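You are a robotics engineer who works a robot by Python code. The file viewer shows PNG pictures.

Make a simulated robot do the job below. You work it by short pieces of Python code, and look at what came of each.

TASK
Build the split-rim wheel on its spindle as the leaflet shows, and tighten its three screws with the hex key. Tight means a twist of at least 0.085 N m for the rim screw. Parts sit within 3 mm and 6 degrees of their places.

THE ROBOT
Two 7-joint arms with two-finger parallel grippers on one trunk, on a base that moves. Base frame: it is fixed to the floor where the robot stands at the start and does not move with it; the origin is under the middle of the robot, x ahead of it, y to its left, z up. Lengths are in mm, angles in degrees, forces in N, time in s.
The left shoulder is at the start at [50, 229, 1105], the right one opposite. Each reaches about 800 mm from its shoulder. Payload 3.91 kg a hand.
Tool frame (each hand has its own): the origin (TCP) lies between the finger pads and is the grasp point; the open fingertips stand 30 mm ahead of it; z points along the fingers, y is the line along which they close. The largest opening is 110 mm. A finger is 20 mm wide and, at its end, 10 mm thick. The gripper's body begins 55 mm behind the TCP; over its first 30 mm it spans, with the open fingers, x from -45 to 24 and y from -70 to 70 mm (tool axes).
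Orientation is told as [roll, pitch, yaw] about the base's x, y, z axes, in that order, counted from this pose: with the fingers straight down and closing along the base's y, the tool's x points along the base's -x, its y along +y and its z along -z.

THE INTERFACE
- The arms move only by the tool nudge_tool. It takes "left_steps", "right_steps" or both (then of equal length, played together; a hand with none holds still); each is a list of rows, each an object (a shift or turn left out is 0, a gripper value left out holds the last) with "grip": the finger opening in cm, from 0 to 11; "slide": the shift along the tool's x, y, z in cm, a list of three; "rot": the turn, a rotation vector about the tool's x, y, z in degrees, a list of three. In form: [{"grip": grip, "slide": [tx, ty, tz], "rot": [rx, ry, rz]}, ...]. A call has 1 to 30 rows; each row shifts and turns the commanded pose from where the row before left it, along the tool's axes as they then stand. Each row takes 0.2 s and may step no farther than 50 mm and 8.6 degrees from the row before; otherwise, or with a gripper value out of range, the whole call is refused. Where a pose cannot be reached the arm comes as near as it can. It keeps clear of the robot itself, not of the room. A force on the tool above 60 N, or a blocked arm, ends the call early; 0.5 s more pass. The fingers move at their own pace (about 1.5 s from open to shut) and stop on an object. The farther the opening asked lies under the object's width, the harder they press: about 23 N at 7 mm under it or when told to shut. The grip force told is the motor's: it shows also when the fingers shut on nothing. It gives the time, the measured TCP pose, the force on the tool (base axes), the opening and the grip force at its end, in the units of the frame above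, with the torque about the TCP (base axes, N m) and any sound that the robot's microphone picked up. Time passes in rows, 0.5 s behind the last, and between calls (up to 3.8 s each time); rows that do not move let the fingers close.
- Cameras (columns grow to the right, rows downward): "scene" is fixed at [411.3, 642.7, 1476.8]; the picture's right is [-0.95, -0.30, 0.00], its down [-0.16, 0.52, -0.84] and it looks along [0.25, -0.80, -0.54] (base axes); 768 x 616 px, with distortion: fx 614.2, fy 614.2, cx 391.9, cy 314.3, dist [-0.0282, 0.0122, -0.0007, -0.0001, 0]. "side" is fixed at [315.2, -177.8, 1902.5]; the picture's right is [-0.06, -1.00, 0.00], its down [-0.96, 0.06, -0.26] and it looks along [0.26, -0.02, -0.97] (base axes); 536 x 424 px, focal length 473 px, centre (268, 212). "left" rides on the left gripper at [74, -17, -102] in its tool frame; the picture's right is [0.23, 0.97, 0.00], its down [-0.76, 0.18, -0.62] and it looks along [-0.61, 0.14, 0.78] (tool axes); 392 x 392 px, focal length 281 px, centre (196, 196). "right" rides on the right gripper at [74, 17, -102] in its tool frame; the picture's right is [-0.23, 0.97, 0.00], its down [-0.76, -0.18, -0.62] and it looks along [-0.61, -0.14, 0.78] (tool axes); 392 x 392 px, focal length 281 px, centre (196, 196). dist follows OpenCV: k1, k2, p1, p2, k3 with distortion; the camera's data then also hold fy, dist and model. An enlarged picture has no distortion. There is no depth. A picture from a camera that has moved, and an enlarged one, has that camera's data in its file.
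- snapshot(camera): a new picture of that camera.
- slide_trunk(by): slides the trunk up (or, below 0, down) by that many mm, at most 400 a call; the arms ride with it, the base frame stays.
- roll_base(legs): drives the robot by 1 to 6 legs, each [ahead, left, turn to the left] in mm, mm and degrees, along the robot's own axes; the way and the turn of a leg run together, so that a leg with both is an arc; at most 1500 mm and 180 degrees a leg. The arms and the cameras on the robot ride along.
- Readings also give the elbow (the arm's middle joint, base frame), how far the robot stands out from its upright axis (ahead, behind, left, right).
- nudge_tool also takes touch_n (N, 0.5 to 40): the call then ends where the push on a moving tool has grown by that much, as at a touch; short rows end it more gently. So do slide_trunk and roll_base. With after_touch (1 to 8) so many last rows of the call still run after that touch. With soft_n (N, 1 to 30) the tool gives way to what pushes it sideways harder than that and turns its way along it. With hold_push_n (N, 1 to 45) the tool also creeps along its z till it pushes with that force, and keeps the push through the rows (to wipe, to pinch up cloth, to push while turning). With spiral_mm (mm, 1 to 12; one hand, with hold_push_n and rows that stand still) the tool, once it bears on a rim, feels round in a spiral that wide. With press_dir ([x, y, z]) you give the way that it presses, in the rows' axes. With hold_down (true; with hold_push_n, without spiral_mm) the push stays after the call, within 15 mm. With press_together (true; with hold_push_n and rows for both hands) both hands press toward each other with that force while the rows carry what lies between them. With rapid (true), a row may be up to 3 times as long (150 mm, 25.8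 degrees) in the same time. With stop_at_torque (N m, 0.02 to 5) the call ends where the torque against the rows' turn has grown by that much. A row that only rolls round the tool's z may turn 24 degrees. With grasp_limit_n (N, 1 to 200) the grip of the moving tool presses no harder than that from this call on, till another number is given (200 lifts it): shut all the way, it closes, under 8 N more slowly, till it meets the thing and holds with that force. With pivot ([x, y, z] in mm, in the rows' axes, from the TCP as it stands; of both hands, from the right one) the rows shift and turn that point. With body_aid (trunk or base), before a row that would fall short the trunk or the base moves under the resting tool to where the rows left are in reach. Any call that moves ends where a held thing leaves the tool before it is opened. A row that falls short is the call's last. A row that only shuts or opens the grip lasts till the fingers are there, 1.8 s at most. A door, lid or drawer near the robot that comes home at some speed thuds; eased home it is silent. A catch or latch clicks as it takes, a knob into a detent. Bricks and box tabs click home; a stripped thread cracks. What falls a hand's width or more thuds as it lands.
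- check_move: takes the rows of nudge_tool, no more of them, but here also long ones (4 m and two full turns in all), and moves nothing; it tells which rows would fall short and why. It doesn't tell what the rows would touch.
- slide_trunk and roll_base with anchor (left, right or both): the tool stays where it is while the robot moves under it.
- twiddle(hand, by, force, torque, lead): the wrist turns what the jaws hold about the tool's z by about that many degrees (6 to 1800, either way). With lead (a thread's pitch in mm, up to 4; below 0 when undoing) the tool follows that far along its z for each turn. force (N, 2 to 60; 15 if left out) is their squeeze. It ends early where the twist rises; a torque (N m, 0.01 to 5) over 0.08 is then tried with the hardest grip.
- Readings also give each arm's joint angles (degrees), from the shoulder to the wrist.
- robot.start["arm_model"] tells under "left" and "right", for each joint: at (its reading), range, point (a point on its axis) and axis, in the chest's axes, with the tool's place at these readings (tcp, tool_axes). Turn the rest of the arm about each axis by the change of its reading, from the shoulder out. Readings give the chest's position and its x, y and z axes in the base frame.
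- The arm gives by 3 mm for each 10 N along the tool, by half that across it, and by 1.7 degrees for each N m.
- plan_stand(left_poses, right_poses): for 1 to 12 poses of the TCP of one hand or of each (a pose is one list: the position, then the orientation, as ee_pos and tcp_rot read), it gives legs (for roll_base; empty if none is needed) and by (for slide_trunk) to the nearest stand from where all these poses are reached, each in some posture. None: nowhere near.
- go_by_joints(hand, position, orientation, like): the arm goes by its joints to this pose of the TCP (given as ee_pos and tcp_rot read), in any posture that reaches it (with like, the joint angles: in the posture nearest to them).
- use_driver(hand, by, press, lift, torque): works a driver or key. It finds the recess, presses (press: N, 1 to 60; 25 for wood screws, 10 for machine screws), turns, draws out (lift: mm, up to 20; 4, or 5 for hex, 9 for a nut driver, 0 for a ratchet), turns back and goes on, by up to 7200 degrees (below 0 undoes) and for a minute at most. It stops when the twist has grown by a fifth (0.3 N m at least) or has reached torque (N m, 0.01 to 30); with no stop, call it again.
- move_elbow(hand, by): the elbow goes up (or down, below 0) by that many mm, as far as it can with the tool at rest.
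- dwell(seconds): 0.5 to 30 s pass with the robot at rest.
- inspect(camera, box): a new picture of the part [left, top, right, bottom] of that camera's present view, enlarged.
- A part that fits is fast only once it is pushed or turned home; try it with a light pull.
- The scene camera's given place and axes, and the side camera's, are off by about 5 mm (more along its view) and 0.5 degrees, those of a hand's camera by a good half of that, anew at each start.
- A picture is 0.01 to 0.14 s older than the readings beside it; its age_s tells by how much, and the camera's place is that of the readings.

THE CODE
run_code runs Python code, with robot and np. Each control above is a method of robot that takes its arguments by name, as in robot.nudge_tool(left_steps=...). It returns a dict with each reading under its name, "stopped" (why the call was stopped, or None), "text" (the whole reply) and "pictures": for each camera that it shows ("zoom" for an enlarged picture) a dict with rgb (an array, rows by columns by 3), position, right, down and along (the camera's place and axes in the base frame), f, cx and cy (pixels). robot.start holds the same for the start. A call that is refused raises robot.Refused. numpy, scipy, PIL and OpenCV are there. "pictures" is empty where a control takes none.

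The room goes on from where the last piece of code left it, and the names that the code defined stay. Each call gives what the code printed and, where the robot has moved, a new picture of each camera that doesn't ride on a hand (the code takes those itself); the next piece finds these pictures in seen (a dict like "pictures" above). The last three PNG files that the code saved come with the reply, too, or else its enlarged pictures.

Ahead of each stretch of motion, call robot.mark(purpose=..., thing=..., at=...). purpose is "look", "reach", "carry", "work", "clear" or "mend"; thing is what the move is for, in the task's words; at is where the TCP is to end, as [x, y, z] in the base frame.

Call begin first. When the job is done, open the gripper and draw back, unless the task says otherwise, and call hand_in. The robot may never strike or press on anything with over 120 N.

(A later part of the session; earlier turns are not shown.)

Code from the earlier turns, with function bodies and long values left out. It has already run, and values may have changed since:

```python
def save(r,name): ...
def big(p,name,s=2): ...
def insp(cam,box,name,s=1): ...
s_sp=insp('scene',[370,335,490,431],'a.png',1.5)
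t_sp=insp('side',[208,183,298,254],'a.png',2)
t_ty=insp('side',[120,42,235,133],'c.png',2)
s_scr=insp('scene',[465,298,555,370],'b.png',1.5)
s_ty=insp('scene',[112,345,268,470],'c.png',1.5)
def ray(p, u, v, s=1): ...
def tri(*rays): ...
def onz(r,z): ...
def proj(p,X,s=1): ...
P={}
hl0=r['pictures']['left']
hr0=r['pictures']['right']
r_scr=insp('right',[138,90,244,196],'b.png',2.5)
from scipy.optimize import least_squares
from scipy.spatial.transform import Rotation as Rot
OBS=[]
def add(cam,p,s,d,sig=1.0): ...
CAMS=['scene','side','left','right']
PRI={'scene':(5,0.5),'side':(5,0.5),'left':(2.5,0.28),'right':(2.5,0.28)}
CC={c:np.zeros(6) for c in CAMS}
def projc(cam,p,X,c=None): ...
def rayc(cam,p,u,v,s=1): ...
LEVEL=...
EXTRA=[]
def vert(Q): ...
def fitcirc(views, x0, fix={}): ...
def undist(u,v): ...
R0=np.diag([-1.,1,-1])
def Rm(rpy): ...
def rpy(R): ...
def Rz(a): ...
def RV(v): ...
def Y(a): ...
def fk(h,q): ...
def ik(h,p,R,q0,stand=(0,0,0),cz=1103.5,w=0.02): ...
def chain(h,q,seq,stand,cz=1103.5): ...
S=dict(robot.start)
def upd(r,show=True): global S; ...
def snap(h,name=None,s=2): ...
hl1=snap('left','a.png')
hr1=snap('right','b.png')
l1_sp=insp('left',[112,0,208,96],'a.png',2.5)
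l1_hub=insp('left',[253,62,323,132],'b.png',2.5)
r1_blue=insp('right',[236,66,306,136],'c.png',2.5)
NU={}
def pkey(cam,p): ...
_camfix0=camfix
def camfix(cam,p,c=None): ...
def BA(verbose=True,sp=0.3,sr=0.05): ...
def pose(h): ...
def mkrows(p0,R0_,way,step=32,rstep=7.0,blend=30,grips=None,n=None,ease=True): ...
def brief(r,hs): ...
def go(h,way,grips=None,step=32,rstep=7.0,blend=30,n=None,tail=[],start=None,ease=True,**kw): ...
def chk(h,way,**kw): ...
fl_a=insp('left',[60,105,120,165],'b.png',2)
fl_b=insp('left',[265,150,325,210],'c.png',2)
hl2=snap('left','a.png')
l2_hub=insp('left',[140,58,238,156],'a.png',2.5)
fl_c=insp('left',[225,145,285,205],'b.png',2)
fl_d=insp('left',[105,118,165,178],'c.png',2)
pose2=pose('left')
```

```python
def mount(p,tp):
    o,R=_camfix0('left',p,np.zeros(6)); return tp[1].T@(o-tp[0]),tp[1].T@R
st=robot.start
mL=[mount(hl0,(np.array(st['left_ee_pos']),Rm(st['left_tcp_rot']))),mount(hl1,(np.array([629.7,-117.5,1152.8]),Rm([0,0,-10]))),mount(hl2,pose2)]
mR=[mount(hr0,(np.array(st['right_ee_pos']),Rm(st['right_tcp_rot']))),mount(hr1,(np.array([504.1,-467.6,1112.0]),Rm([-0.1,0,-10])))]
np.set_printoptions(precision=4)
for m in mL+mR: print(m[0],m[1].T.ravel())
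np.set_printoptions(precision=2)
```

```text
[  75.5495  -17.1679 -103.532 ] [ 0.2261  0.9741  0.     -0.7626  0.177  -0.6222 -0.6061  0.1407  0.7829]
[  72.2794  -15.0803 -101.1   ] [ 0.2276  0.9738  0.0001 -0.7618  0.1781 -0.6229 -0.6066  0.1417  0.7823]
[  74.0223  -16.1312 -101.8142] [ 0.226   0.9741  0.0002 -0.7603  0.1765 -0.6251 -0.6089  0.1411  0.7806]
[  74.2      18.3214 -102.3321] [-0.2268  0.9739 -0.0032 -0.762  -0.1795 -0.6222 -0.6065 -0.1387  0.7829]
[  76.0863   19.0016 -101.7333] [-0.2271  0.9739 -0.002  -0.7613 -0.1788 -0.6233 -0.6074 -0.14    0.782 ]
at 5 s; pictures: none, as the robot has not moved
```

```python
for i in range(3):
    r=robot.snapshot(camera='left'); p=r['pictures']['left']; print(list(r.keys()),r['text'],p['position'],p['age_s'])
r=robot.snapshot(camera='right'); print(r['pictures']['right']['position'],hr1['position'])
for k in S:
    if k not in('pictures','arm_model','text'): print(k,S[k])
a,B,_=fk('left',np.array(S['left_joint angles'])); C=np.array(S['chest axes']).T
print(C@a+S['chest position'],rpy(C@B))
a,B,_=fk('right',np.array(S['right_joint angles']))
print(C@a+S['chest position'],rpy(C@B))
```

```text
['stopped', 'text', 'taken', 'pictures'] taken [ 656.9  -15.1 1016.7] 0.112
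['stopped', 'text', 'taken', 'pictures'] taken [ 656.9  -15.1 1016.7] 0.112
['stopped', 'text', 'taken', 'pictures'] taken [ 656.9  -15.1 1016.7] 0.112
[ 432.8 -435.7 1213.7] [ 432.5 -435.5 1213.7]
stopped None
clock 4.8
left_ee_pos [707.9, 40.4, 914.6]
left_tcp_rot [-0.1, 0.2, 35.2]
left_contact_force [0.4, 0.6, 0.8]
left_torque [0.01, 0.01, -0.02]
left_grip_width 55.9
left_gripper_force 0.0
left_joint angles [98.2, 46.5, -101.0, 102.4, -85.5, 83.8, -79.7]
left_elbow [564.1, 303.1, 1134.3]
right_ee_pos [504.4, -467.7, 1112.1]
right_tcp_rot [-0.1, 0.0, -10.0]
right_contact_force [-0.7, -0.4, -0.1]
right_torque [-0.01, 0.01, 0.02]
right_grip_width 110.1
right_gripper_force 0.1
right_joint angles [-8.0, 123.7, 27.4, 112.6, -52.7, 91.4, -146.3]
right_elbow [223.3, -573.2, 1280.7]
trunk travel left (down, up) [-325.0, 178.0]
robot x, y, heading [214.7, -80.6, -10.0]
stands out [519.0, 295.0, 507.0, 556.0]
chest position [216.6, -82.2, 1106.5]
chest axes [[0.9849, -0.1733, 0.0], [0.1733, 0.9849, 0.0], [0.0, 0.0, 1.0]]
left joints allow a turn about the tool's z of [90.0, -250.0]
[708.32  40.96 914.77] [-0.09  0.07 35.2 ]
[ 504.96 -466.41 1111.52] [ 0.03 -0.01 -9.92]
at 5 s; pictures: none, as the robot has not moved
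```

```python
add('left',l2_hub,2.5,{'hubtop':(540,655),'hubh1':(697,865),'hubh2':(812,156),'hubh3':(113,470)},1.0)
def orth(R):
    U,_,Vt=np.linalg.svd(R); return U@Vt
MNT={'left':(np.array([74,-17,-102.]),orth(np.array([[0.2266,0.974,0],[-0.7616,0.1772,-0.6233],[-0.6071,0.1412,0.782]]).T)),
     'right':(np.array([74,17,-102.]),orth(np.array([[-0.2266,0.974,0],[-0.7616,-0.1772,-0.6233],[-0.6071,-0.1412,0.782]]).T))}
TP={pkey('left',hl0):(np.array(st['left_ee_pos']),Rm(st['left_tcp_rot'])),pkey('left',hl1):(np.array([629.7,-117.5,1152.8]),Rm([0,0,-10])),pkey('left',hl2):pose2,
    pkey('right',hr0):(np.array(st['right_ee_pos']),Rm(st['right_tcp_rot'])),pkey('right',hr1):(np.array([504.1,-467.6,1112.0]),Rm([-0.1,0,-10]))}
MODE='rep'
def camfix(cam,p,c=None,tool=False):
    if c is None: c=CC[cam]+(0 if tool else NU.get(pkey(cam,p),0))
    if cam in MNT and (MODE=='tcp' or tool):
        tp=(np.zeros(3),np.eye(3)) if tool else TP[pkey(cam,p)]
        o=tp[0]+tp[1]@MNT[cam][0]; R=tp[1]@MNT[cam][1]
        return o+R@c[:3],R@RV(c[3:])
    return _camfix0(cam,p,c)
def projt(cam,p,X,c=None):
    o,R=camfix(cam,p,c,True); d=(np.array(X,float)-o)@R
    return np.stack([p['cx']+p['f']*d[...,0]/d[...,2],p['cy']+p['f']*d[...,1]/d[...,2]],-1)
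def rayt(cam,p,u,v,s=1):
    o,R=camfix(cam,p,None,True); u=(u+.5)/s; v=(v+.5)/s
    d=R@np.array([(u-p['cx'])/p['f'],(v-p['cy'])/p['f'],1]); return o,d/np.linalg.norm(d)
FING=[('left',fl_a,109.8,1,-1,363,192),('left',fl_a,109.8,-1,-1,367,637),('left',fl_b,109.8,1,1,416,166),('left',fl_b,109.8,-1,1,227,521),
      ('left',fl_c,55.9,1,1,334,106),('left',fl_c,55.9,-1,1,181,484),('left',fl_d,55.9,1,-1,493,172)]
FP=np.array([10,0.5,30.])
def BA(verbose=True,sp=0.3,sr=0.06,fing=True):
    global FP
    names=sorted({o[4] for o in OBS})
    keys=sorted({pkey(o[0],o[1]) for o in OBS if o[0] in('left','right')})
    n0=24+3*len(names)
    def unpack(x):
        C={c:x[6*i:6*i+6] for i,c in enumerate(CAMS)}
        Q={n:x[24+3*i:27+3*i] for i,n in enumerate(names)}
        N={k:x[n0+6*i:n0+6*i+6] for i,k in enumerate(keys)}
        return C,Q,N
    groups={}
    for o in OBS: groups.setdefault((o[0],id(o[1])),[]).append(o)
    G=[(cam,g[0][1],pkey(cam,g[0][1]),[o[4] for o in g],np.array([o[2:4] for o in g]),np.array([[o[5]] for o in g])) for (cam,_),g in groups.items()]
    def f(x):
        C,Q,N=unpack(x); r=[]
        for cam,p,k,nm,uv0,sg in G:
            uv=projc(cam,p,np.array([Q[n] for n in nm]),C[cam]+N.get(k,0))
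            r+=list(((uv-uv0)/sg).ravel())
        for c in CAMS: r+=list(C[c][:3]/PRI[c][0])+list(C[c][3:]/PRI[c][1])
        for k in keys: r+=list(N[k][:3]/sp)+list(N[k][3:]/sr)
        for g in LEVEL:
            z=np.array([Q[n][2] for n in g]); r+=list((z-z.mean())/0.1)
        for e in EXTRA: r+=list(e(Q))
        w,e,zt=x[-3:]; r+=[(w-10)/0.5,(e-0.5)/0.5,(zt-30)/0.5]
        if fing:
            for cam,p,g,sx,sy,u,v in FING:
                r+=list((projt(cam,p,[sx*w,sy*(g/2+e),zt],C[cam])-np.array([u+.5,v+.5])/2)/2.5)
        return np.array(r)
    x0=np.concatenate([CC[c] for c in CAMS]+[P[n] for n in names]+[NU.get(k,np.zeros(6)) for k in keys]+[FP])
    s=least_squares(f,x0,loss='soft_l1',f_scale=2,max_nfev=20,x_scale='jac')
    C,Q,N=unpack(s.x); CC.update(C); P.update(Q); NU.update(N); FP=s.x[-3:]
    sd=np.sqrt(np.diag(np.linalg.inv(s.jac.T@s.jac)))
    print('cost',round(s.cost,1),len(s.fun),'FP',FP)
    for i,c in enumerate(CAMS): print(c,CC[c],sd[6*i:6*i+6])
    for i,n in enumerate(names):
        if verbose is True or n in verbose: print(n,P[n],sd[24+3*i:27+3*i])
    for k in keys: print(k[0],np.array(k[1:]),NU[k])
    for o in OBS:
        e=projc(o[0],o[1],P[o[4]])-o[2:4]
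        if np.linalg.norm(e)>2.5*o[5]: print('res',o[0],o[4],e)
V=['sp_top','hubtop','bluec','s1','key5']
for MODE in ['rep','tcp']:
    for fg in (False,True):
        print('---',MODE,fg); BA(V,fing=fg)
```

```text
--- rep False
cost 16.4 245 FP [10.   0.5 30. ]
scene [-2.71 -1.59 -0.21  0.45  0.36 -0.22] [1.93 2.44 1.7  0.11 0.11 0.12]
side [ 0.75  0.03  5.79  0.24 -0.04 -0.28] [2.79 3.03 2.03 0.16 0.14 0.11]
left [-1.6  -1.42 -0.15 -0.06  0.47  0.23] [1.13 1.41 1.49 0.11 0.1  0.11]
right [ 1.26  4.53  0.65 -0.29  0.02 -0.01] [1.48 1.93 1.57 0.17 0.15 0.12]
bluec [ 614.11 -394.78  821.2 ] [1.22 1.16 2.03]
hubtop [707.97  40.23 844.55] [1.   0.99 1.97]
key5 [544.61  31.73 802.42] [0.95 0.93 1.98]
s1 [ 487.33 -325.57  833.41] [1.11 1.07 2.  ]
sp_top [ 591.84 -154.79  873.93] [0.98 0.96 1.94]
left [ 339.7   20.6 1255.3] [ 0.05  0.04  0.16 -0.03  0.02  0.01]
left [ 555.9 -119.8 1253.9] [-0.11 -0.01 -0.32  0.02 -0.01 -0.  ]
left [ 656.9  -15.1 1016.7] [ 0.04 -0.06  0.13  0.01  0.01 -0.  ]
right [ 275.4 -310.6 1212.3] [-0.04  0.02 -0.03 -0.   -0.01 -0.01]
right [ 432.5 -435.5 1213.7] [ 0.06  0.03  0.04 -0.01  0.01  0.01]
--- rep True
cost 20.0 259 FP [ 9.68  0.61 29.99]
scene [-2.14 -1.1  -0.18  0.45  0.43 -0.19] [1.76 1.98 1.52 0.1  0.1  0.1 ]
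side [ 0.31  0.86  5.92  0.18 -0.02 -0.2 ] [2.68 2.97 1.48 0.15 0.14 0.08]
left [-0.22 -2.63 -0.82 -0.03  0.35  0.28] [0.27 0.4  0.76 0.09 0.09 0.07]
right [ 1.11  2.71 -0.26 -0.28 -0.01  0.03] [1.34 1.49 1.14 0.16 0.15 0.11]
bluec [ 611.84 -394.52  821.06] [0.78 0.71 1.28]
hubtop [706.27  40.12 844.33] [0.53 0.47 1.09]
key5 [542.94  31.9  802.31] [0.48 0.47 1.16]
s1 [ 485.23 -325.23  833.26] [0.67 0.66 1.25]
sp_top [ 589.92 -154.59  873.78] [0.52 0.44 1.15]
left [ 339.7   20.6 1255.3] [ 0.02  0.06  0.28 -0.04  0.03  0.01]
left [ 555.9 -119.8 1253.9] [-0.33 -0.06 -0.44  0.04 -0.04 -0.03]
left [ 656.9  -15.1 1016.7] [ 0.14  0.08  0.2  -0.02  0.02  0.  ]
right [ 275.4 -310.6 1212.3] [ 0.03  0.04 -0.05 -0.01  0.01  0.  ]
right [ 432.5 -435.5 1213.7] [-0.01 -0.01  0.05  0.   -0.01 -0.  ]
--- tcp False
cost 20.3 245 FP [10.   0.5 30. ]
scene [-2.02 -1.19  2.51  0.53  0.48 -0.07] [1.94 2.45 1.76 0.11 0.11 0.11]
side [-0.62  1.12  6.6   0.2   0.1  -0.12] [2.8  3.1  2.12 0.16 0.14 0.11]
left [ 0.43 -3.01 -1.16 -0.1   0.13  0.25] [1.13 1.47 1.54 0.11 0.1  0.11]
right [ 2.06  1.98 -1.47 -0.23  0.02  0.16] [1.55 1.76 1.61 0.16 0.16 0.13]
bluec [ 611.16 -395.45  822.5 ] [1.22 1.25 2.08]
hubtop [706.04  38.22 845.53] [1.   1.01 2.03]
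key5 [543.19  30.32 803.49] [0.95 0.97 2.04]
s1 [ 484.88 -326.06  834.37] [1.09 1.15 2.04]
sp_top [ 589.53 -155.87  874.87] [0.97 1.01 1.99]
left [ 339.7   20.6 1255.3] [-0.01 -0.18 -0.32  0.05 -0.04  0.05]
left [ 555.9 -119.8 1253.9] [ 0.02  0.19  0.23 -0.07  0.04 -0.04]
left [ 656.9  -15.1 1016.7] [-0.01 -0.04  0.05  0.01 -0.   -0.  ]
right [ 275.4 -310.6 1212.3] [ 0.08  0.25  0.01 -0.09  0.02  0.03]
right [ 432.5 -435.5 1213.7] [-0.06 -0.21 -0.03  0.07 -0.02 -0.02]
--- tcp True
cost 21.2 259 FP [ 9.74  0.76 30.02]
scene [-2.26 -1.51  2.38  0.52  0.5  -0.05] [1.77 1.98 1.55 0.11 0.1  0.1 ]
side [-0.52  1.13  6.4   0.2   0.09 -0.09] [2.67 3.04 1.53 0.16 0.14 0.08]
left [ 0.41 -2.77 -1.39 -0.1   0.13  0.29] [0.26 0.4  0.76 0.09 0.09 0.07]
right [ 2.15  1.93 -1.69 -0.23  0.02  0.17] [1.37 1.45 1.16 0.16 0.15 0.12]
bluec [ 611.02 -395.32  822.78] [0.78 0.73 1.28]
hubtop [706.07  38.27 845.88] [0.52 0.46 1.09]
key5 [543.23  30.44 803.83] [0.48 0.46 1.16]
s1 [ 484.78 -325.9   834.63] [0.67 0.68 1.26]
sp_top [ 589.49 -155.77  875.18] [0.51 0.43 1.15]
left [ 339.7   20.6 1255.3] [ 0.   -0.17 -0.32  0.05 -0.03  0.05]
left [ 555.9 -119.8 1253.9] [ 0.01  0.17  0.24 -0.06  0.04 -0.04]
left [ 656.9  -15.1 1016.7] [-0.02 -0.03  0.05  0.   -0.   -0.  ]
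right [ 275.4 -310.6 1212.3] [ 0.09  0.25  0.01 -0.09  0.02  0.03]
right [ 432.5 -435.5 1213.7] [-0.06 -0.22 -0.03  0.07 -0.02 -0.02]
at 5 s; pictures: none, as the robot has not moved
```

```python
def reg(cam,p):
    if cam in MNT and pkey(cam,p) not in TP: TP[pkey(cam,p)]=pose(cam)
def nominal(cam,p):
    o1,R1=_camfix0(cam,p,np.zeros(6))
    if cam not in MNT: return o1,R1
    k=pkey(cam,p)
    if k not in NOM:
        reg(cam,p); tp=TP[k]; o2=tp[0]+tp[1]@MNT[cam][0]; R2=tp[1]@MNT[cam][1]
        NOM[k]=((o1+o2)/2,orth(R1+R2))
    return NOM[k]
NOM={}
def camfix(cam,p,c=None,tool=False):
    if c is None: c=CC[cam]+(0 if tool else NU.get(pkey(cam,p),0))
    o,R=MNT[cam] if tool else nominal(cam,p)
    return o+R@c[:3],R@RV(c[3:])
_insp=insp
def insp(cam,box,name,s=1):
    p=_insp(cam,[int(round(b)) for b in box],name,s); reg(cam,p); return p
_snap=snap
def snap(h,name=None,s=2):
    p=_snap(h,name,s); reg(h,p); return p
def toolpose(cam,p):
    o,R=camfix(cam,p); om,Rm_=camfix(cam,p,None,True); Rt=R@Rm_.T
    return o-Rt@om,Rt
BA(V,sp=0.8,sr=0.07)
tp=toolpose('left',hl2); print(tp[0],rpy(tp[1]))
kw=[onz(rayc('left',l2_hub,u,v,2.5),P['hubtop'][2]) for u,v in[(676,637),(724,641),(713,711),(665,705)]]
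print('keyway',[ (k-P['hubtop'])[:2] for k in kw], np.degrees(np.arctan2(*((kw[1]+kw[2])/2-P['hubtop'])[1::-1])),np.linalg.norm(kw[1]-kw[2]))
def ang(a,c): return np.degrees(np.arctan2(a[1]-c[1],a[0]-c[0]))
hc=(P['hubh1']+P['hubh2']+P['hubh3'])/3
print([ang(P[k],hc) for k in('hubh1','hubh2','hubh3')], ang(P['boltNL']+P['boltNR'],P['boltFL']+P['boltFR']),ang(P['boltFL']+P['boltNL'],P['boltFR']+P['boltNR']),hc)
```

```text
cost 14.2 259 FP [ 9.72  0.72 30.02]
scene [-2.45 -1.51  0.68  0.47  0.49 -0.12] [1.93 2.05 2.02 0.11 0.11 0.11]
side [ 0.36  1.11  5.72  0.19  0.01 -0.13] [2.74 3.03 1.94 0.16 0.14 0.09]
left [ 0.05 -2.68 -1.23 -0.06  0.26  0.3 ] [0.34 0.44 0.79 0.12 0.11 0.08]
right [ 1.42  2.16 -0.98 -0.24 -0.    0.13] [1.5  1.56 1.32 0.16 0.15 0.13]
bluec [ 611.23 -395.04  821.8 ] [0.98 1.04 1.5 ]
hubtop [706.13  39.27 845.07] [0.85 0.72 1.33]
key5 [542.96  31.25 803.03] [0.72 0.69 1.42]
s1 [ 484.79 -325.62  833.91] [0.85 0.93 1.47]
sp_top [ 589.58 -155.23  874.43] [0.74 0.67 1.35]
left [ 339.7   20.6 1255.3] [ 0.06 -0.17 -0.2  -0.   -0.01  0.03]
left [ 555.9 -119.8 1253.9] [-0.43  0.12 -0.2  -0.    0.02 -0.03]
left [ 656.9  -15.1 1016.7] [ 0.15 -0.02  0.49 -0.    0.   -0.  ]
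right [ 275.4 -310.6 1212.3] [ 0.21  0.48 -0.24 -0.03  0.01  0.01]
right [ 432.5 -435.5 1213.7] [-0.07 -0.26  0.14  0.01 -0.01 -0.  ]
[707.82  41.13 914.2 ] [-0.09  0.14 35.19]
keyway [array([-7.28,  4.88]), array([-9.4 ,  7.15]), array([-5.78, 10.39]), array([-3.72,  7.97])] 130.87857097156322 4.854878115360086
[np.float64(71.70460775791314), np.float64(-168.30041483180034), np.float64(-48.312553201484036)] 170.4932539755355 80.44809097302354 [706.14  39.22 821.69]
at 5 s; pictures: none, as the robot has not moved
```

```python
r=go('left',[((706.1,39.25,885),35),((706.1,39.25,855),35)],start=tp,grips=[(0,42)],step=22,blend=10,tail=[{'grip':0}])
hl3=snap('left','a.png')
l3=insp('left',[135,95,255,215],'b.png',2.5)
```

```text
clock: 6.8
left_ee_pos: [706.1, 39.6, 855.9]
left_tcp_rot: [0.0, 0.1, 34.7]
left_contact_force: [-0.6, 0.6, 0.8]
left_torque: [0.0, 0.0, 0.0]
left_grip_width: 27.4
left_gripper_force: 23.0
left_joint angles: [91.8, 45.7, -103.4, 101.6, -91.1, 77.8, -79.5]
left_elbow: [567.2, 299.9, 1110.8]
left joints allow a turn about the tool's z of: [90.0, -250.0]
at 7 s; pictures: scene, side, a.png, b.png
```

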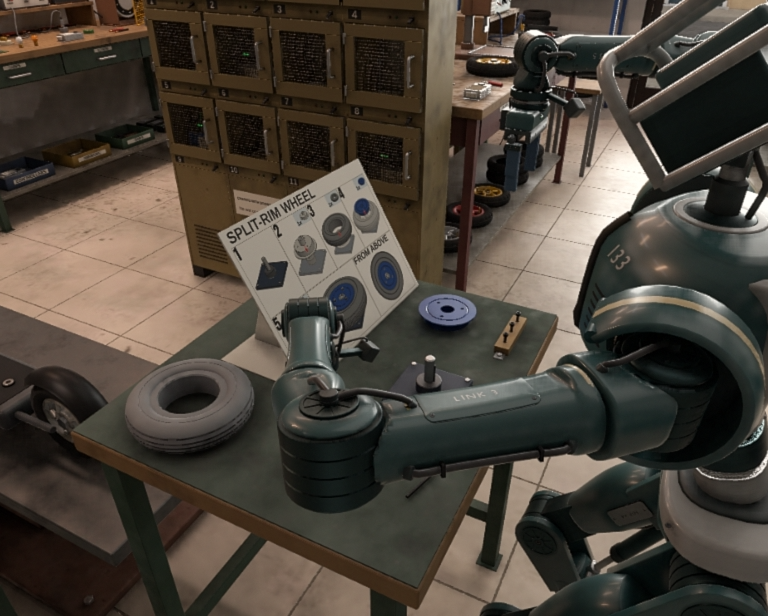

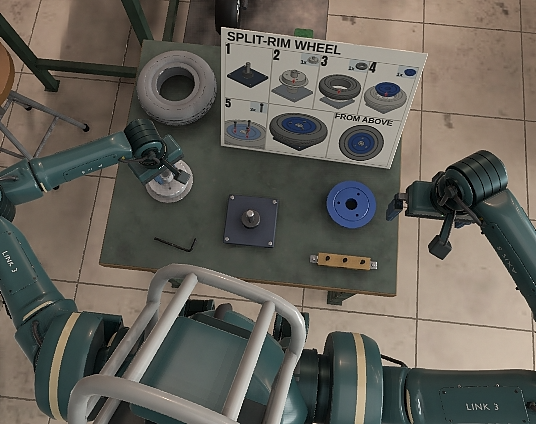

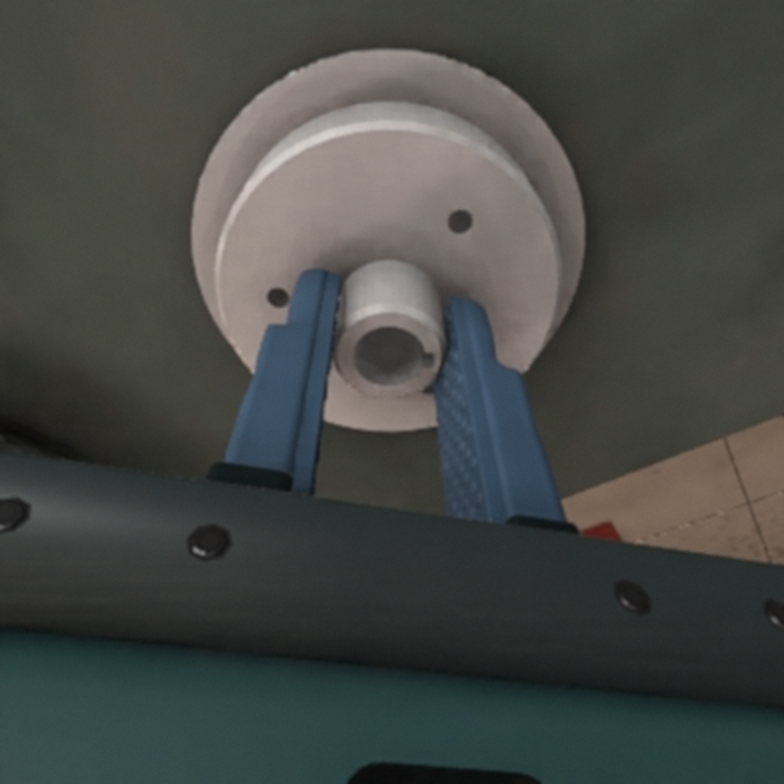

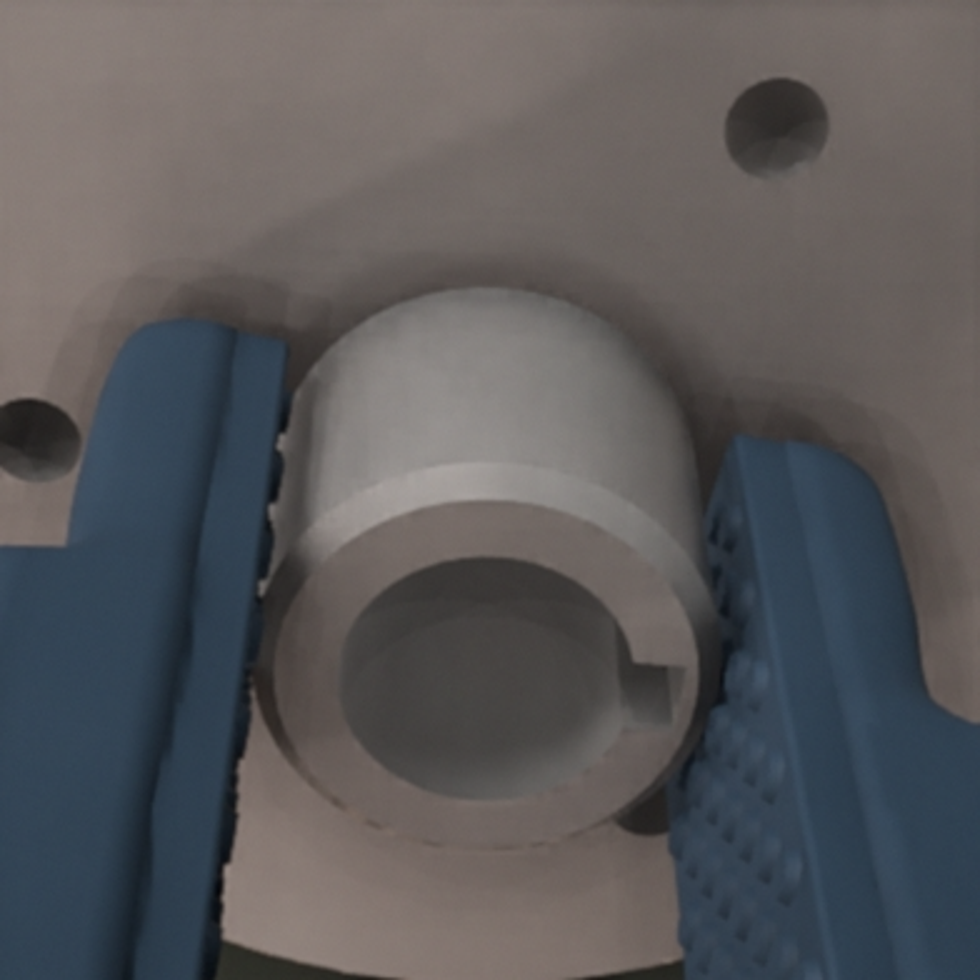

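```python
def fitpose(cam,obs,x0):
    # obs: (pic,s,u,v,Xobj) ; object frame upright in the tool (z up); x: tx,ty,tz,yaw[,rx,ry]
    def f(x):
        R=RV([x[4],x[5],0])@R0@Rz(x[3]) if len(x)>4 else R0@Rz(x[3])
        return np.concatenate([projt(cam,p,x[:3]+R@np.array(X,float))-np.array([u+.5,v+.5])/s for p,s,u,v,X in obs])
    s=least_squares(f,x0); return s.x,s.fun
HR=np.linalg.norm(P['hubh2']-hc); HB=P['hubtop'][2]-hc[2]; print(HR,HB)
def pol(r,a,z=0): return np.array([r*np.cos(np.radians(a)),r*np.sin(np.radians(a)),z])
print(fitpose('left',[(l3,2.5,492,681,(0,0,0)),(l3,2.5,776,129,pol(HR,60,-HB)),(l3,2.5,34,440,pol(HR,180,-HB))],[0,0,10,96]))
robot.mark(purpose='carry',thing='grey rim half',at=[589.6,-155.2,884])
r=go('left',[((706,39,955),37),((600,-138,957),73.6),((589.6,-155.2,945),73.6)],blend=30,step=34)
hl4=snap('left','a.png')
l4=insp('left',[130,95,250,215],'b.png',2.5)
print({k:np.round(projc('left',hl4,v)).tolist() for k,v in P.items()})
```

```text
30.047227091247514 23.386057890610687
(array([ 0.75,  0.21, 10.06, 97.07]), array([-1.32,  0.01,  0.67, -0.35,  0.75,  0.37]))
clock: 9.6
left_ee_pos: [590.4, -156.9, 943.1]
left_tcp_rot: [-0.1, -0.1, 73.8]
left_contact_force: [-0.1, 0.3, -3.3]
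left_torque: [-0.01, -0.02, 0.01]
left_grip_width: 27.4
left_gripper_force: 23.0
left_joint angles: [103.1, 14.6, -98.6, 103.8, -79.1, 82.1, -8.7]
left_elbow: [607.6, 141.3, 1172.3]
left joints allow a turn about the tool's z of: [160.0, -220.0]
{'sp_top': [195.0, 129.0], 'boltFL': [134.0, 144.0], 'boltFR': [130.0, 14.0], 'boltNR': [272.0, 32.0], 'boltNL': [242.0, 155.0], 'keytop': [209.0, 122.0], 'hubtop': [105.0, 277.0], 'hubh1': [108.0, 275.0], 'hubh2': [133.0, 256.0], 'bluec': [61.0, -796.0], 'blueh1': [77.0, -526.0], 'blueh2': [-72.0, -1037.0], 'blueh3': [161.0, -948.0], 's1': [450.0, -360.0], 's2': [546.0, -645.0], 's3': [730.0, -1192.0], 'blk1': [364.0, -242.0], 'blk2': [420.0, -231.0], 'blk3': [767.0, -1218.0], 'blk4': [652.0, -1283.0], 'key5': [240.0, 240.0], 'keylong': [225.0, 262.0], 'keyshort': [232.0, 207.0], 'hubh3': [89.0, 249.0]}
at 10 s; pictures: scene, side, a.png, b.png
```

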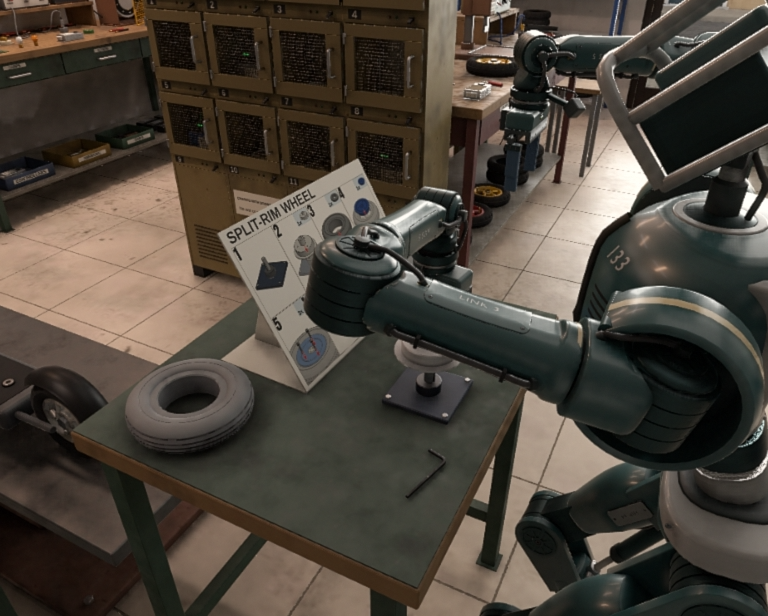

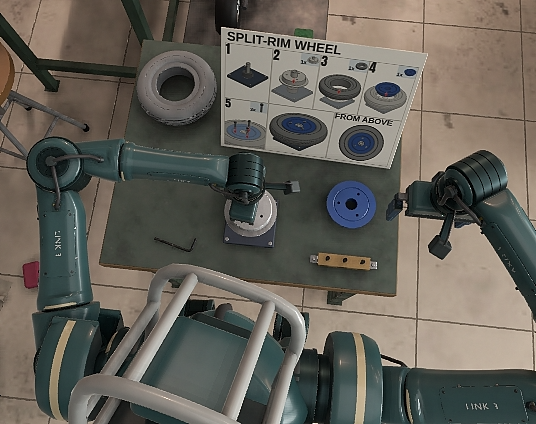

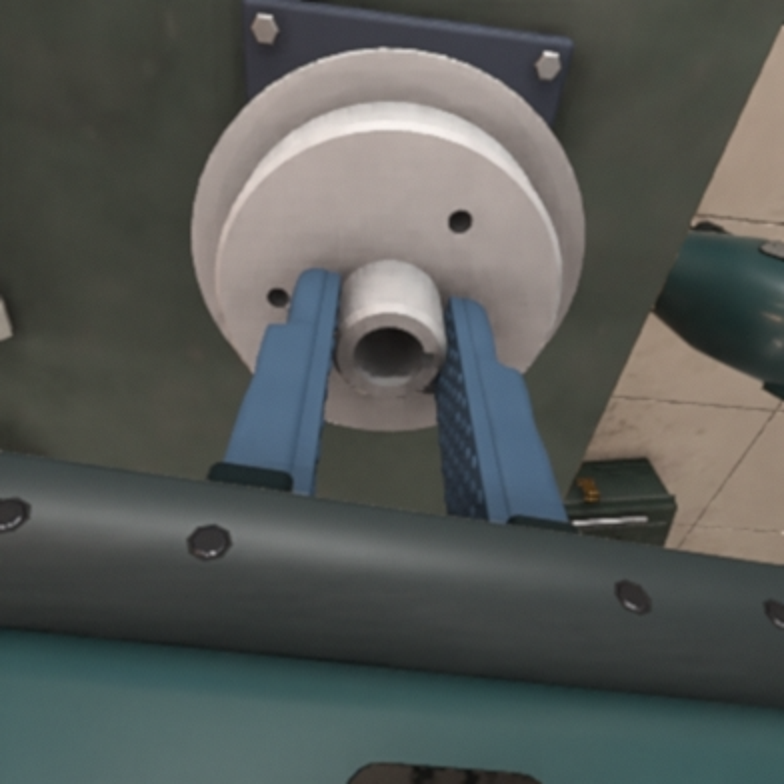

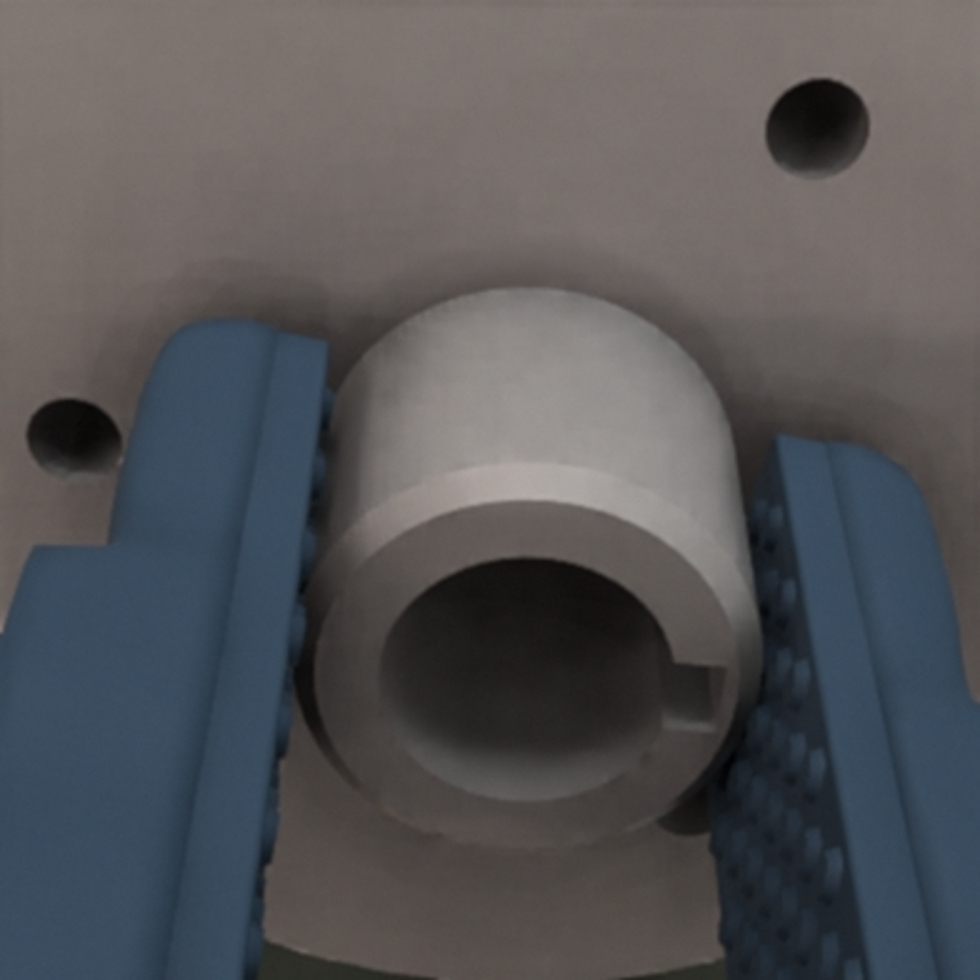

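```python
l4a=insp('left',[110,0,170,60],'a.png',2)
l4b=insp('left',[245,5,305,65],'b.png',2)
t4=insp('side',[208,183,298,254],'c.png',2)
```

```text
at 10 s; pictures: a.png, b.png, c.png
```

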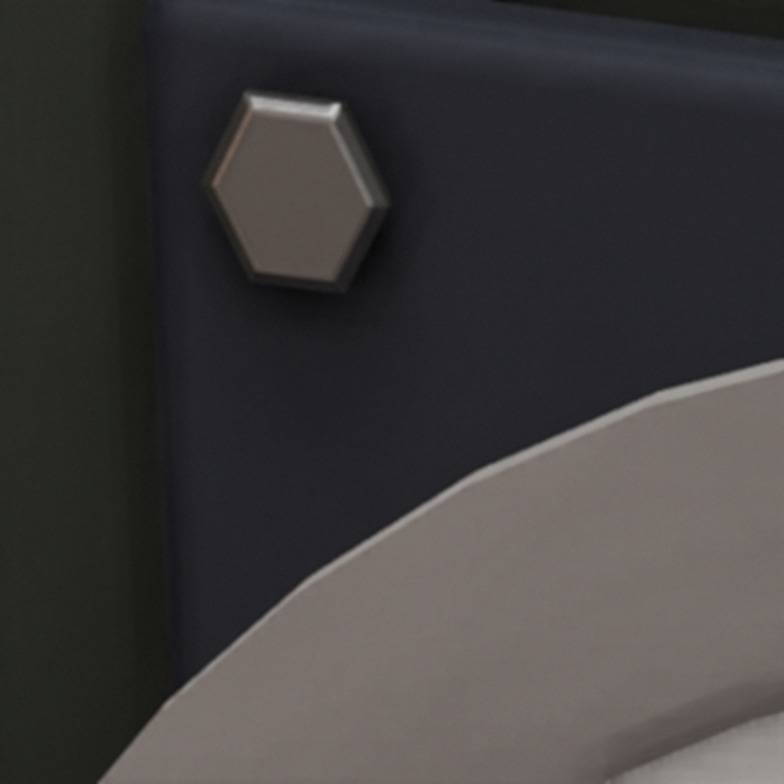

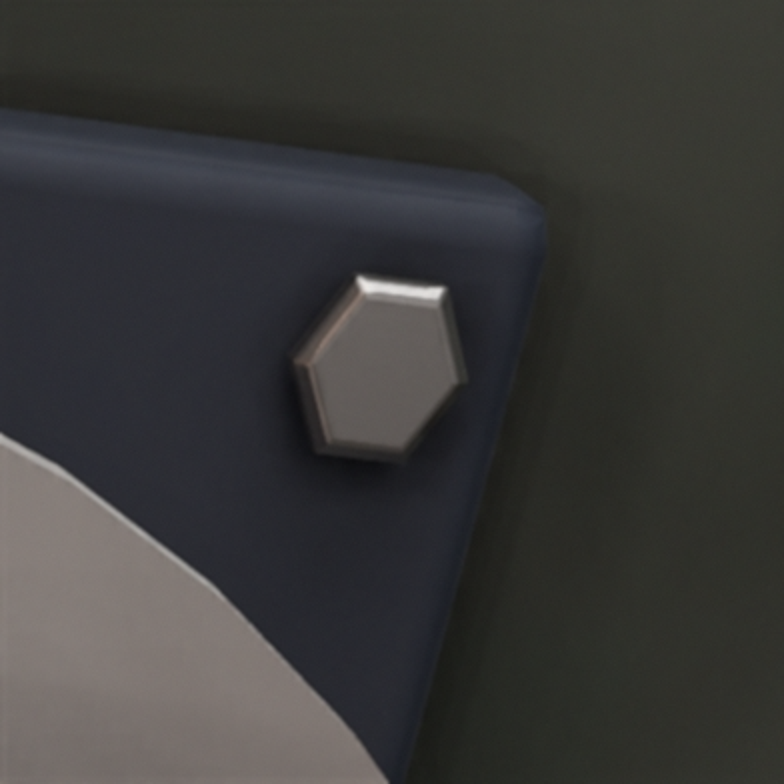

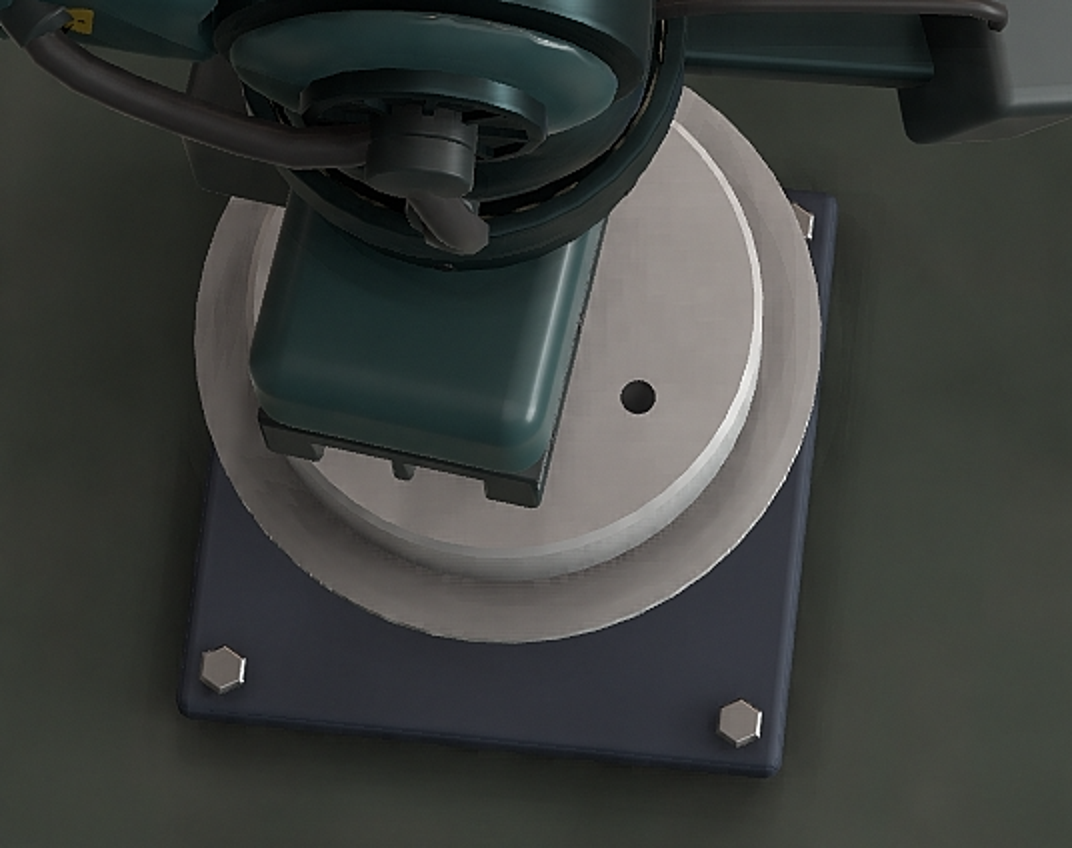

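```python
add('left',l4a,2,{'boltFR':(291,197)},1.5); add('left',l4b,2,{'boltNR':(383,373)},1.5)
BA(V,sp=0.8,sr=0.07)
tp=toolpose('left',l4); print(tp[0],rpy(tp[1]))
x,res=fitpose('left',[(l4,2.5,533,682,(0,0,0)),(l4,2.5,817,128,pol(HR,60,-HB)),(l4,2.5,74,439,pol(HR,180,-HB))],[0,0,10,96]); print(x,res)
top=tp[0]+tp[1]@x[:3]; Rh=tp[1]@R0@Rz(x[3]); print('hub top',top,'keyway',ang(Rh[:,0],[0,0]),'bottom',top-46*Rh[:,2],'spindle',P['sp_top'])
zf=top[2]-44.3
print(fitcirc([('side',t4,2,[(194,335),(821,335),(507,642),(229,199),(685,87),(290,560),(735,550)])],[590,-155,zf,58.3],{'z':zf}))
print(onz(rayc('side',t4,638,396,2),top[2]-HB),top+Rh@pol(HR,60,-HB))
```

```text
cost 15.1 269 FP [ 9.74  0.8  30.03]
scene [-2.32 -1.77  1.19  0.48  0.51 -0.12] [1.93 2.01 1.96 0.11 0.11 0.11]
side [-0.03  1.16  6.09  0.17  0.03 -0.11] [2.68 3.03 1.88 0.16 0.14 0.09]
left [ 0.1  -2.58 -1.49 -0.03  0.24  0.31] [0.32 0.43 0.77 0.11 0.11 0.08]
right [ 1.67  1.98 -1.45 -0.23 -0.01  0.14] [1.45 1.52 1.27 0.16 0.15 0.12]
bluec [ 610.5  -394.64  822.53] [0.81 0.85 1.27]
hubtop [705.48  39.14 845.7 ] [0.7  0.65 1.14]
key5 [542.48  31.21 803.74] [0.61 0.63 1.2 ]
s1 [ 484.22 -325.26  834.64] [0.72 0.77 1.24]
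sp_top [ 588.98 -155.08  875.09] [0.59 0.56 1.13]
left [ 339.7   20.6 1255.3] [ 0.13 -0.14 -0.2  -0.01 -0.01  0.04]
left [ 555.9 -119.8 1253.9] [-0.33 -0.03 -0.34  0.01  0.02 -0.02]
left [ 584.6 -232.1 1044.4] [-0.67 -0.26 -0.07  0.01 -0.01 -0.02]
left [ 656.9  -15.1 1016.7] [ 0.51 -0.13  0.31  0.    0.01  0.  ]
right [ 275.4 -310.6 1212.3] [ 0.25  0.57 -0.24 -0.03  0.01  0.01]
right [ 432.5 -435.5 1213.7] [-0.08 -0.36  0.09  0.02 -0.01 -0.01]
[ 590.53 -156.74  942.76] [-0.16 -0.16 73.82]
[ 1.06  0.14  9.56 97.03] [-1.46 -0.29  0.89 -0.28  0.66  0.63]
hub top [ 590.14 -157.7   933.2 ] keyway 170.85309863502468 bottom [ 590.3  -157.61  887.2 ] spindle [ 588.98 -155.08  875.09]
(array([ 590.13, -157.47,  888.9 ,   58.29]), 0.19921028027223245)
[ 571.53 -180.81  909.81] [ 571.25 -180.95  909.7 ]
at 10 s; pictures: none, as the robot has not moved
```

```python
d=np.array([-1.2,2.45,0]); yw=73.45
p0=tp[0]
rows=mkrows(tp[0],tp[1],[(p0+d+[0,0,-4],yw)],n=1)+[{'slide':[0,0,0.5]}]*12
r=upd(robot.nudge_tool(left_steps=rows,touch_n=9),False); brief(r,['left'])
hl5=snap('left','a.png')
```

```text
STOPPED stopped in row 13 (left hand): the force on the tool changed by as much as was asked; the commanded pose now lies on the row's line, as far along as the tool got
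clock: 12.9
left_ee_pos: [588.3, -153.8, 885.9]
left_tcp_rot: [0.0, 0.1, 73.4]
left_contact_force: [0.4, -0.3, -1.9]
left_torque: [0.01, -0.03, 0.0]
left_grip_width: 27.4
left_gripper_force: 22.9
left_joint angles: [97.4, 14.3, -103.1, 104.3, -85.7, 77.3, -7.9]
left_elbow: [612.0, 140.5, 1141.7]
left joints allow a turn about the tool's z of: [160.0, -180.0]
stopped in row 13 (left hand): the force on the tool changed by as much as was asked; the commanded pose now lies on the row's line, as far along as the tool got
at 13 s; pictures: scene, side, a.png
```

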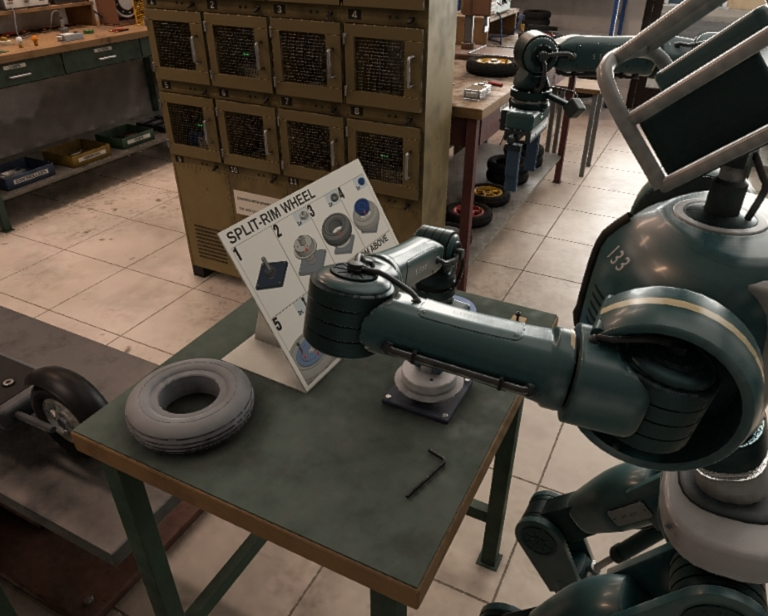

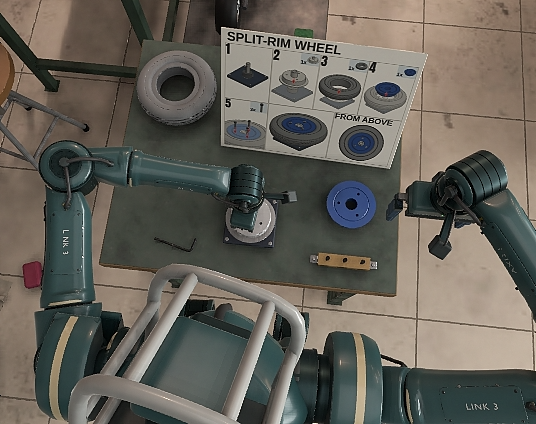

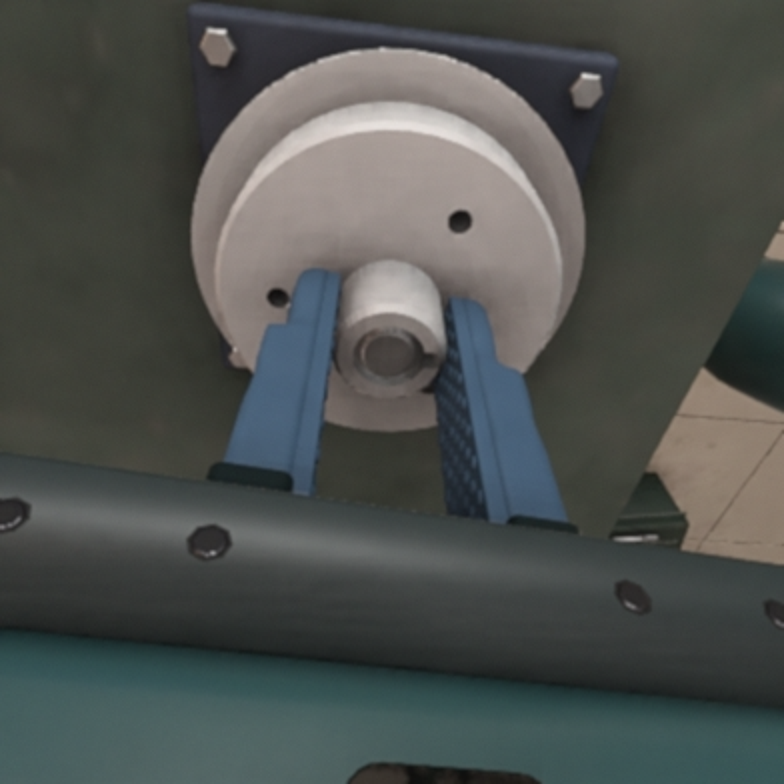

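```python
l5=insp('left',[130,95,250,215],'a.png',2.5)
s5=insp('scene',[370,335,490,431],'b.png',1.5)
def meas_tyre():
    a=fitcirc([('scene',s_ty,1.5,[(333,390),(803,320),(630,213),(510,506)]),('side',t_ty,2,[(338,400),(702,380),(530,224),(505,552)])],[900,40,840,45])
    b=fitcirc([('scene',s_ty,1.5,[(281,410),(852,320),(640,184)]),('side',t_ty,2,[(297,400),(742,375),(530,189)])],[900,40,840,55])
    c=fitcirc([('scene',s_ty,1.5,[(395,475),(500,386),(650,350),(775,382)]),('side',t_ty,2,[(371,470),(440,345),(555,307),(690,367)])],[900,40,800,45])
    print(a,b,c,sep='\n')
meas_tyre()
print('table',tri(rayc('scene',s_scr,548,742,1.5),rayc('right',r_scr,832,323,2.5)))
print(fitcirc([('scene',s_sp,1.5,[(440,440),(689,440),(565,510)]),('side',t_sp,2,[(396,430),(619,430),(507,316),(505,532)])],[590,-155,820,22]))
G=np.array([944,13,0])+pol(74.3,165)
chk('left',[((588,-154,930),75),(G+[0,0,925],75),(G+[0,0,852],75),(G+[0,25,950],75),((680,60,955),75),((517,-136,955),75),((517,-136,880),75)],step=48,blend=0)
```

```text
(array([942.14,  12.01, 843.47,  49.02]), 0.35106494881368744)
(array([941.91,  12.05, 843.91,  59.57]), 0.22536576029118405)
(array([941.82,  12.07, 804.24,  47.98]), 0.2905894059805805)
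table (array([ 473.63, -303.27,  799.78]), [0.1812359952985173, 0.1812359952984398])
(array([ 588.85, -155.25,  828.18,   21.89]), 0.12419619725532538)
25 every row is in reach
at 13 s; pictures: scene, side, a.png, b.png
```

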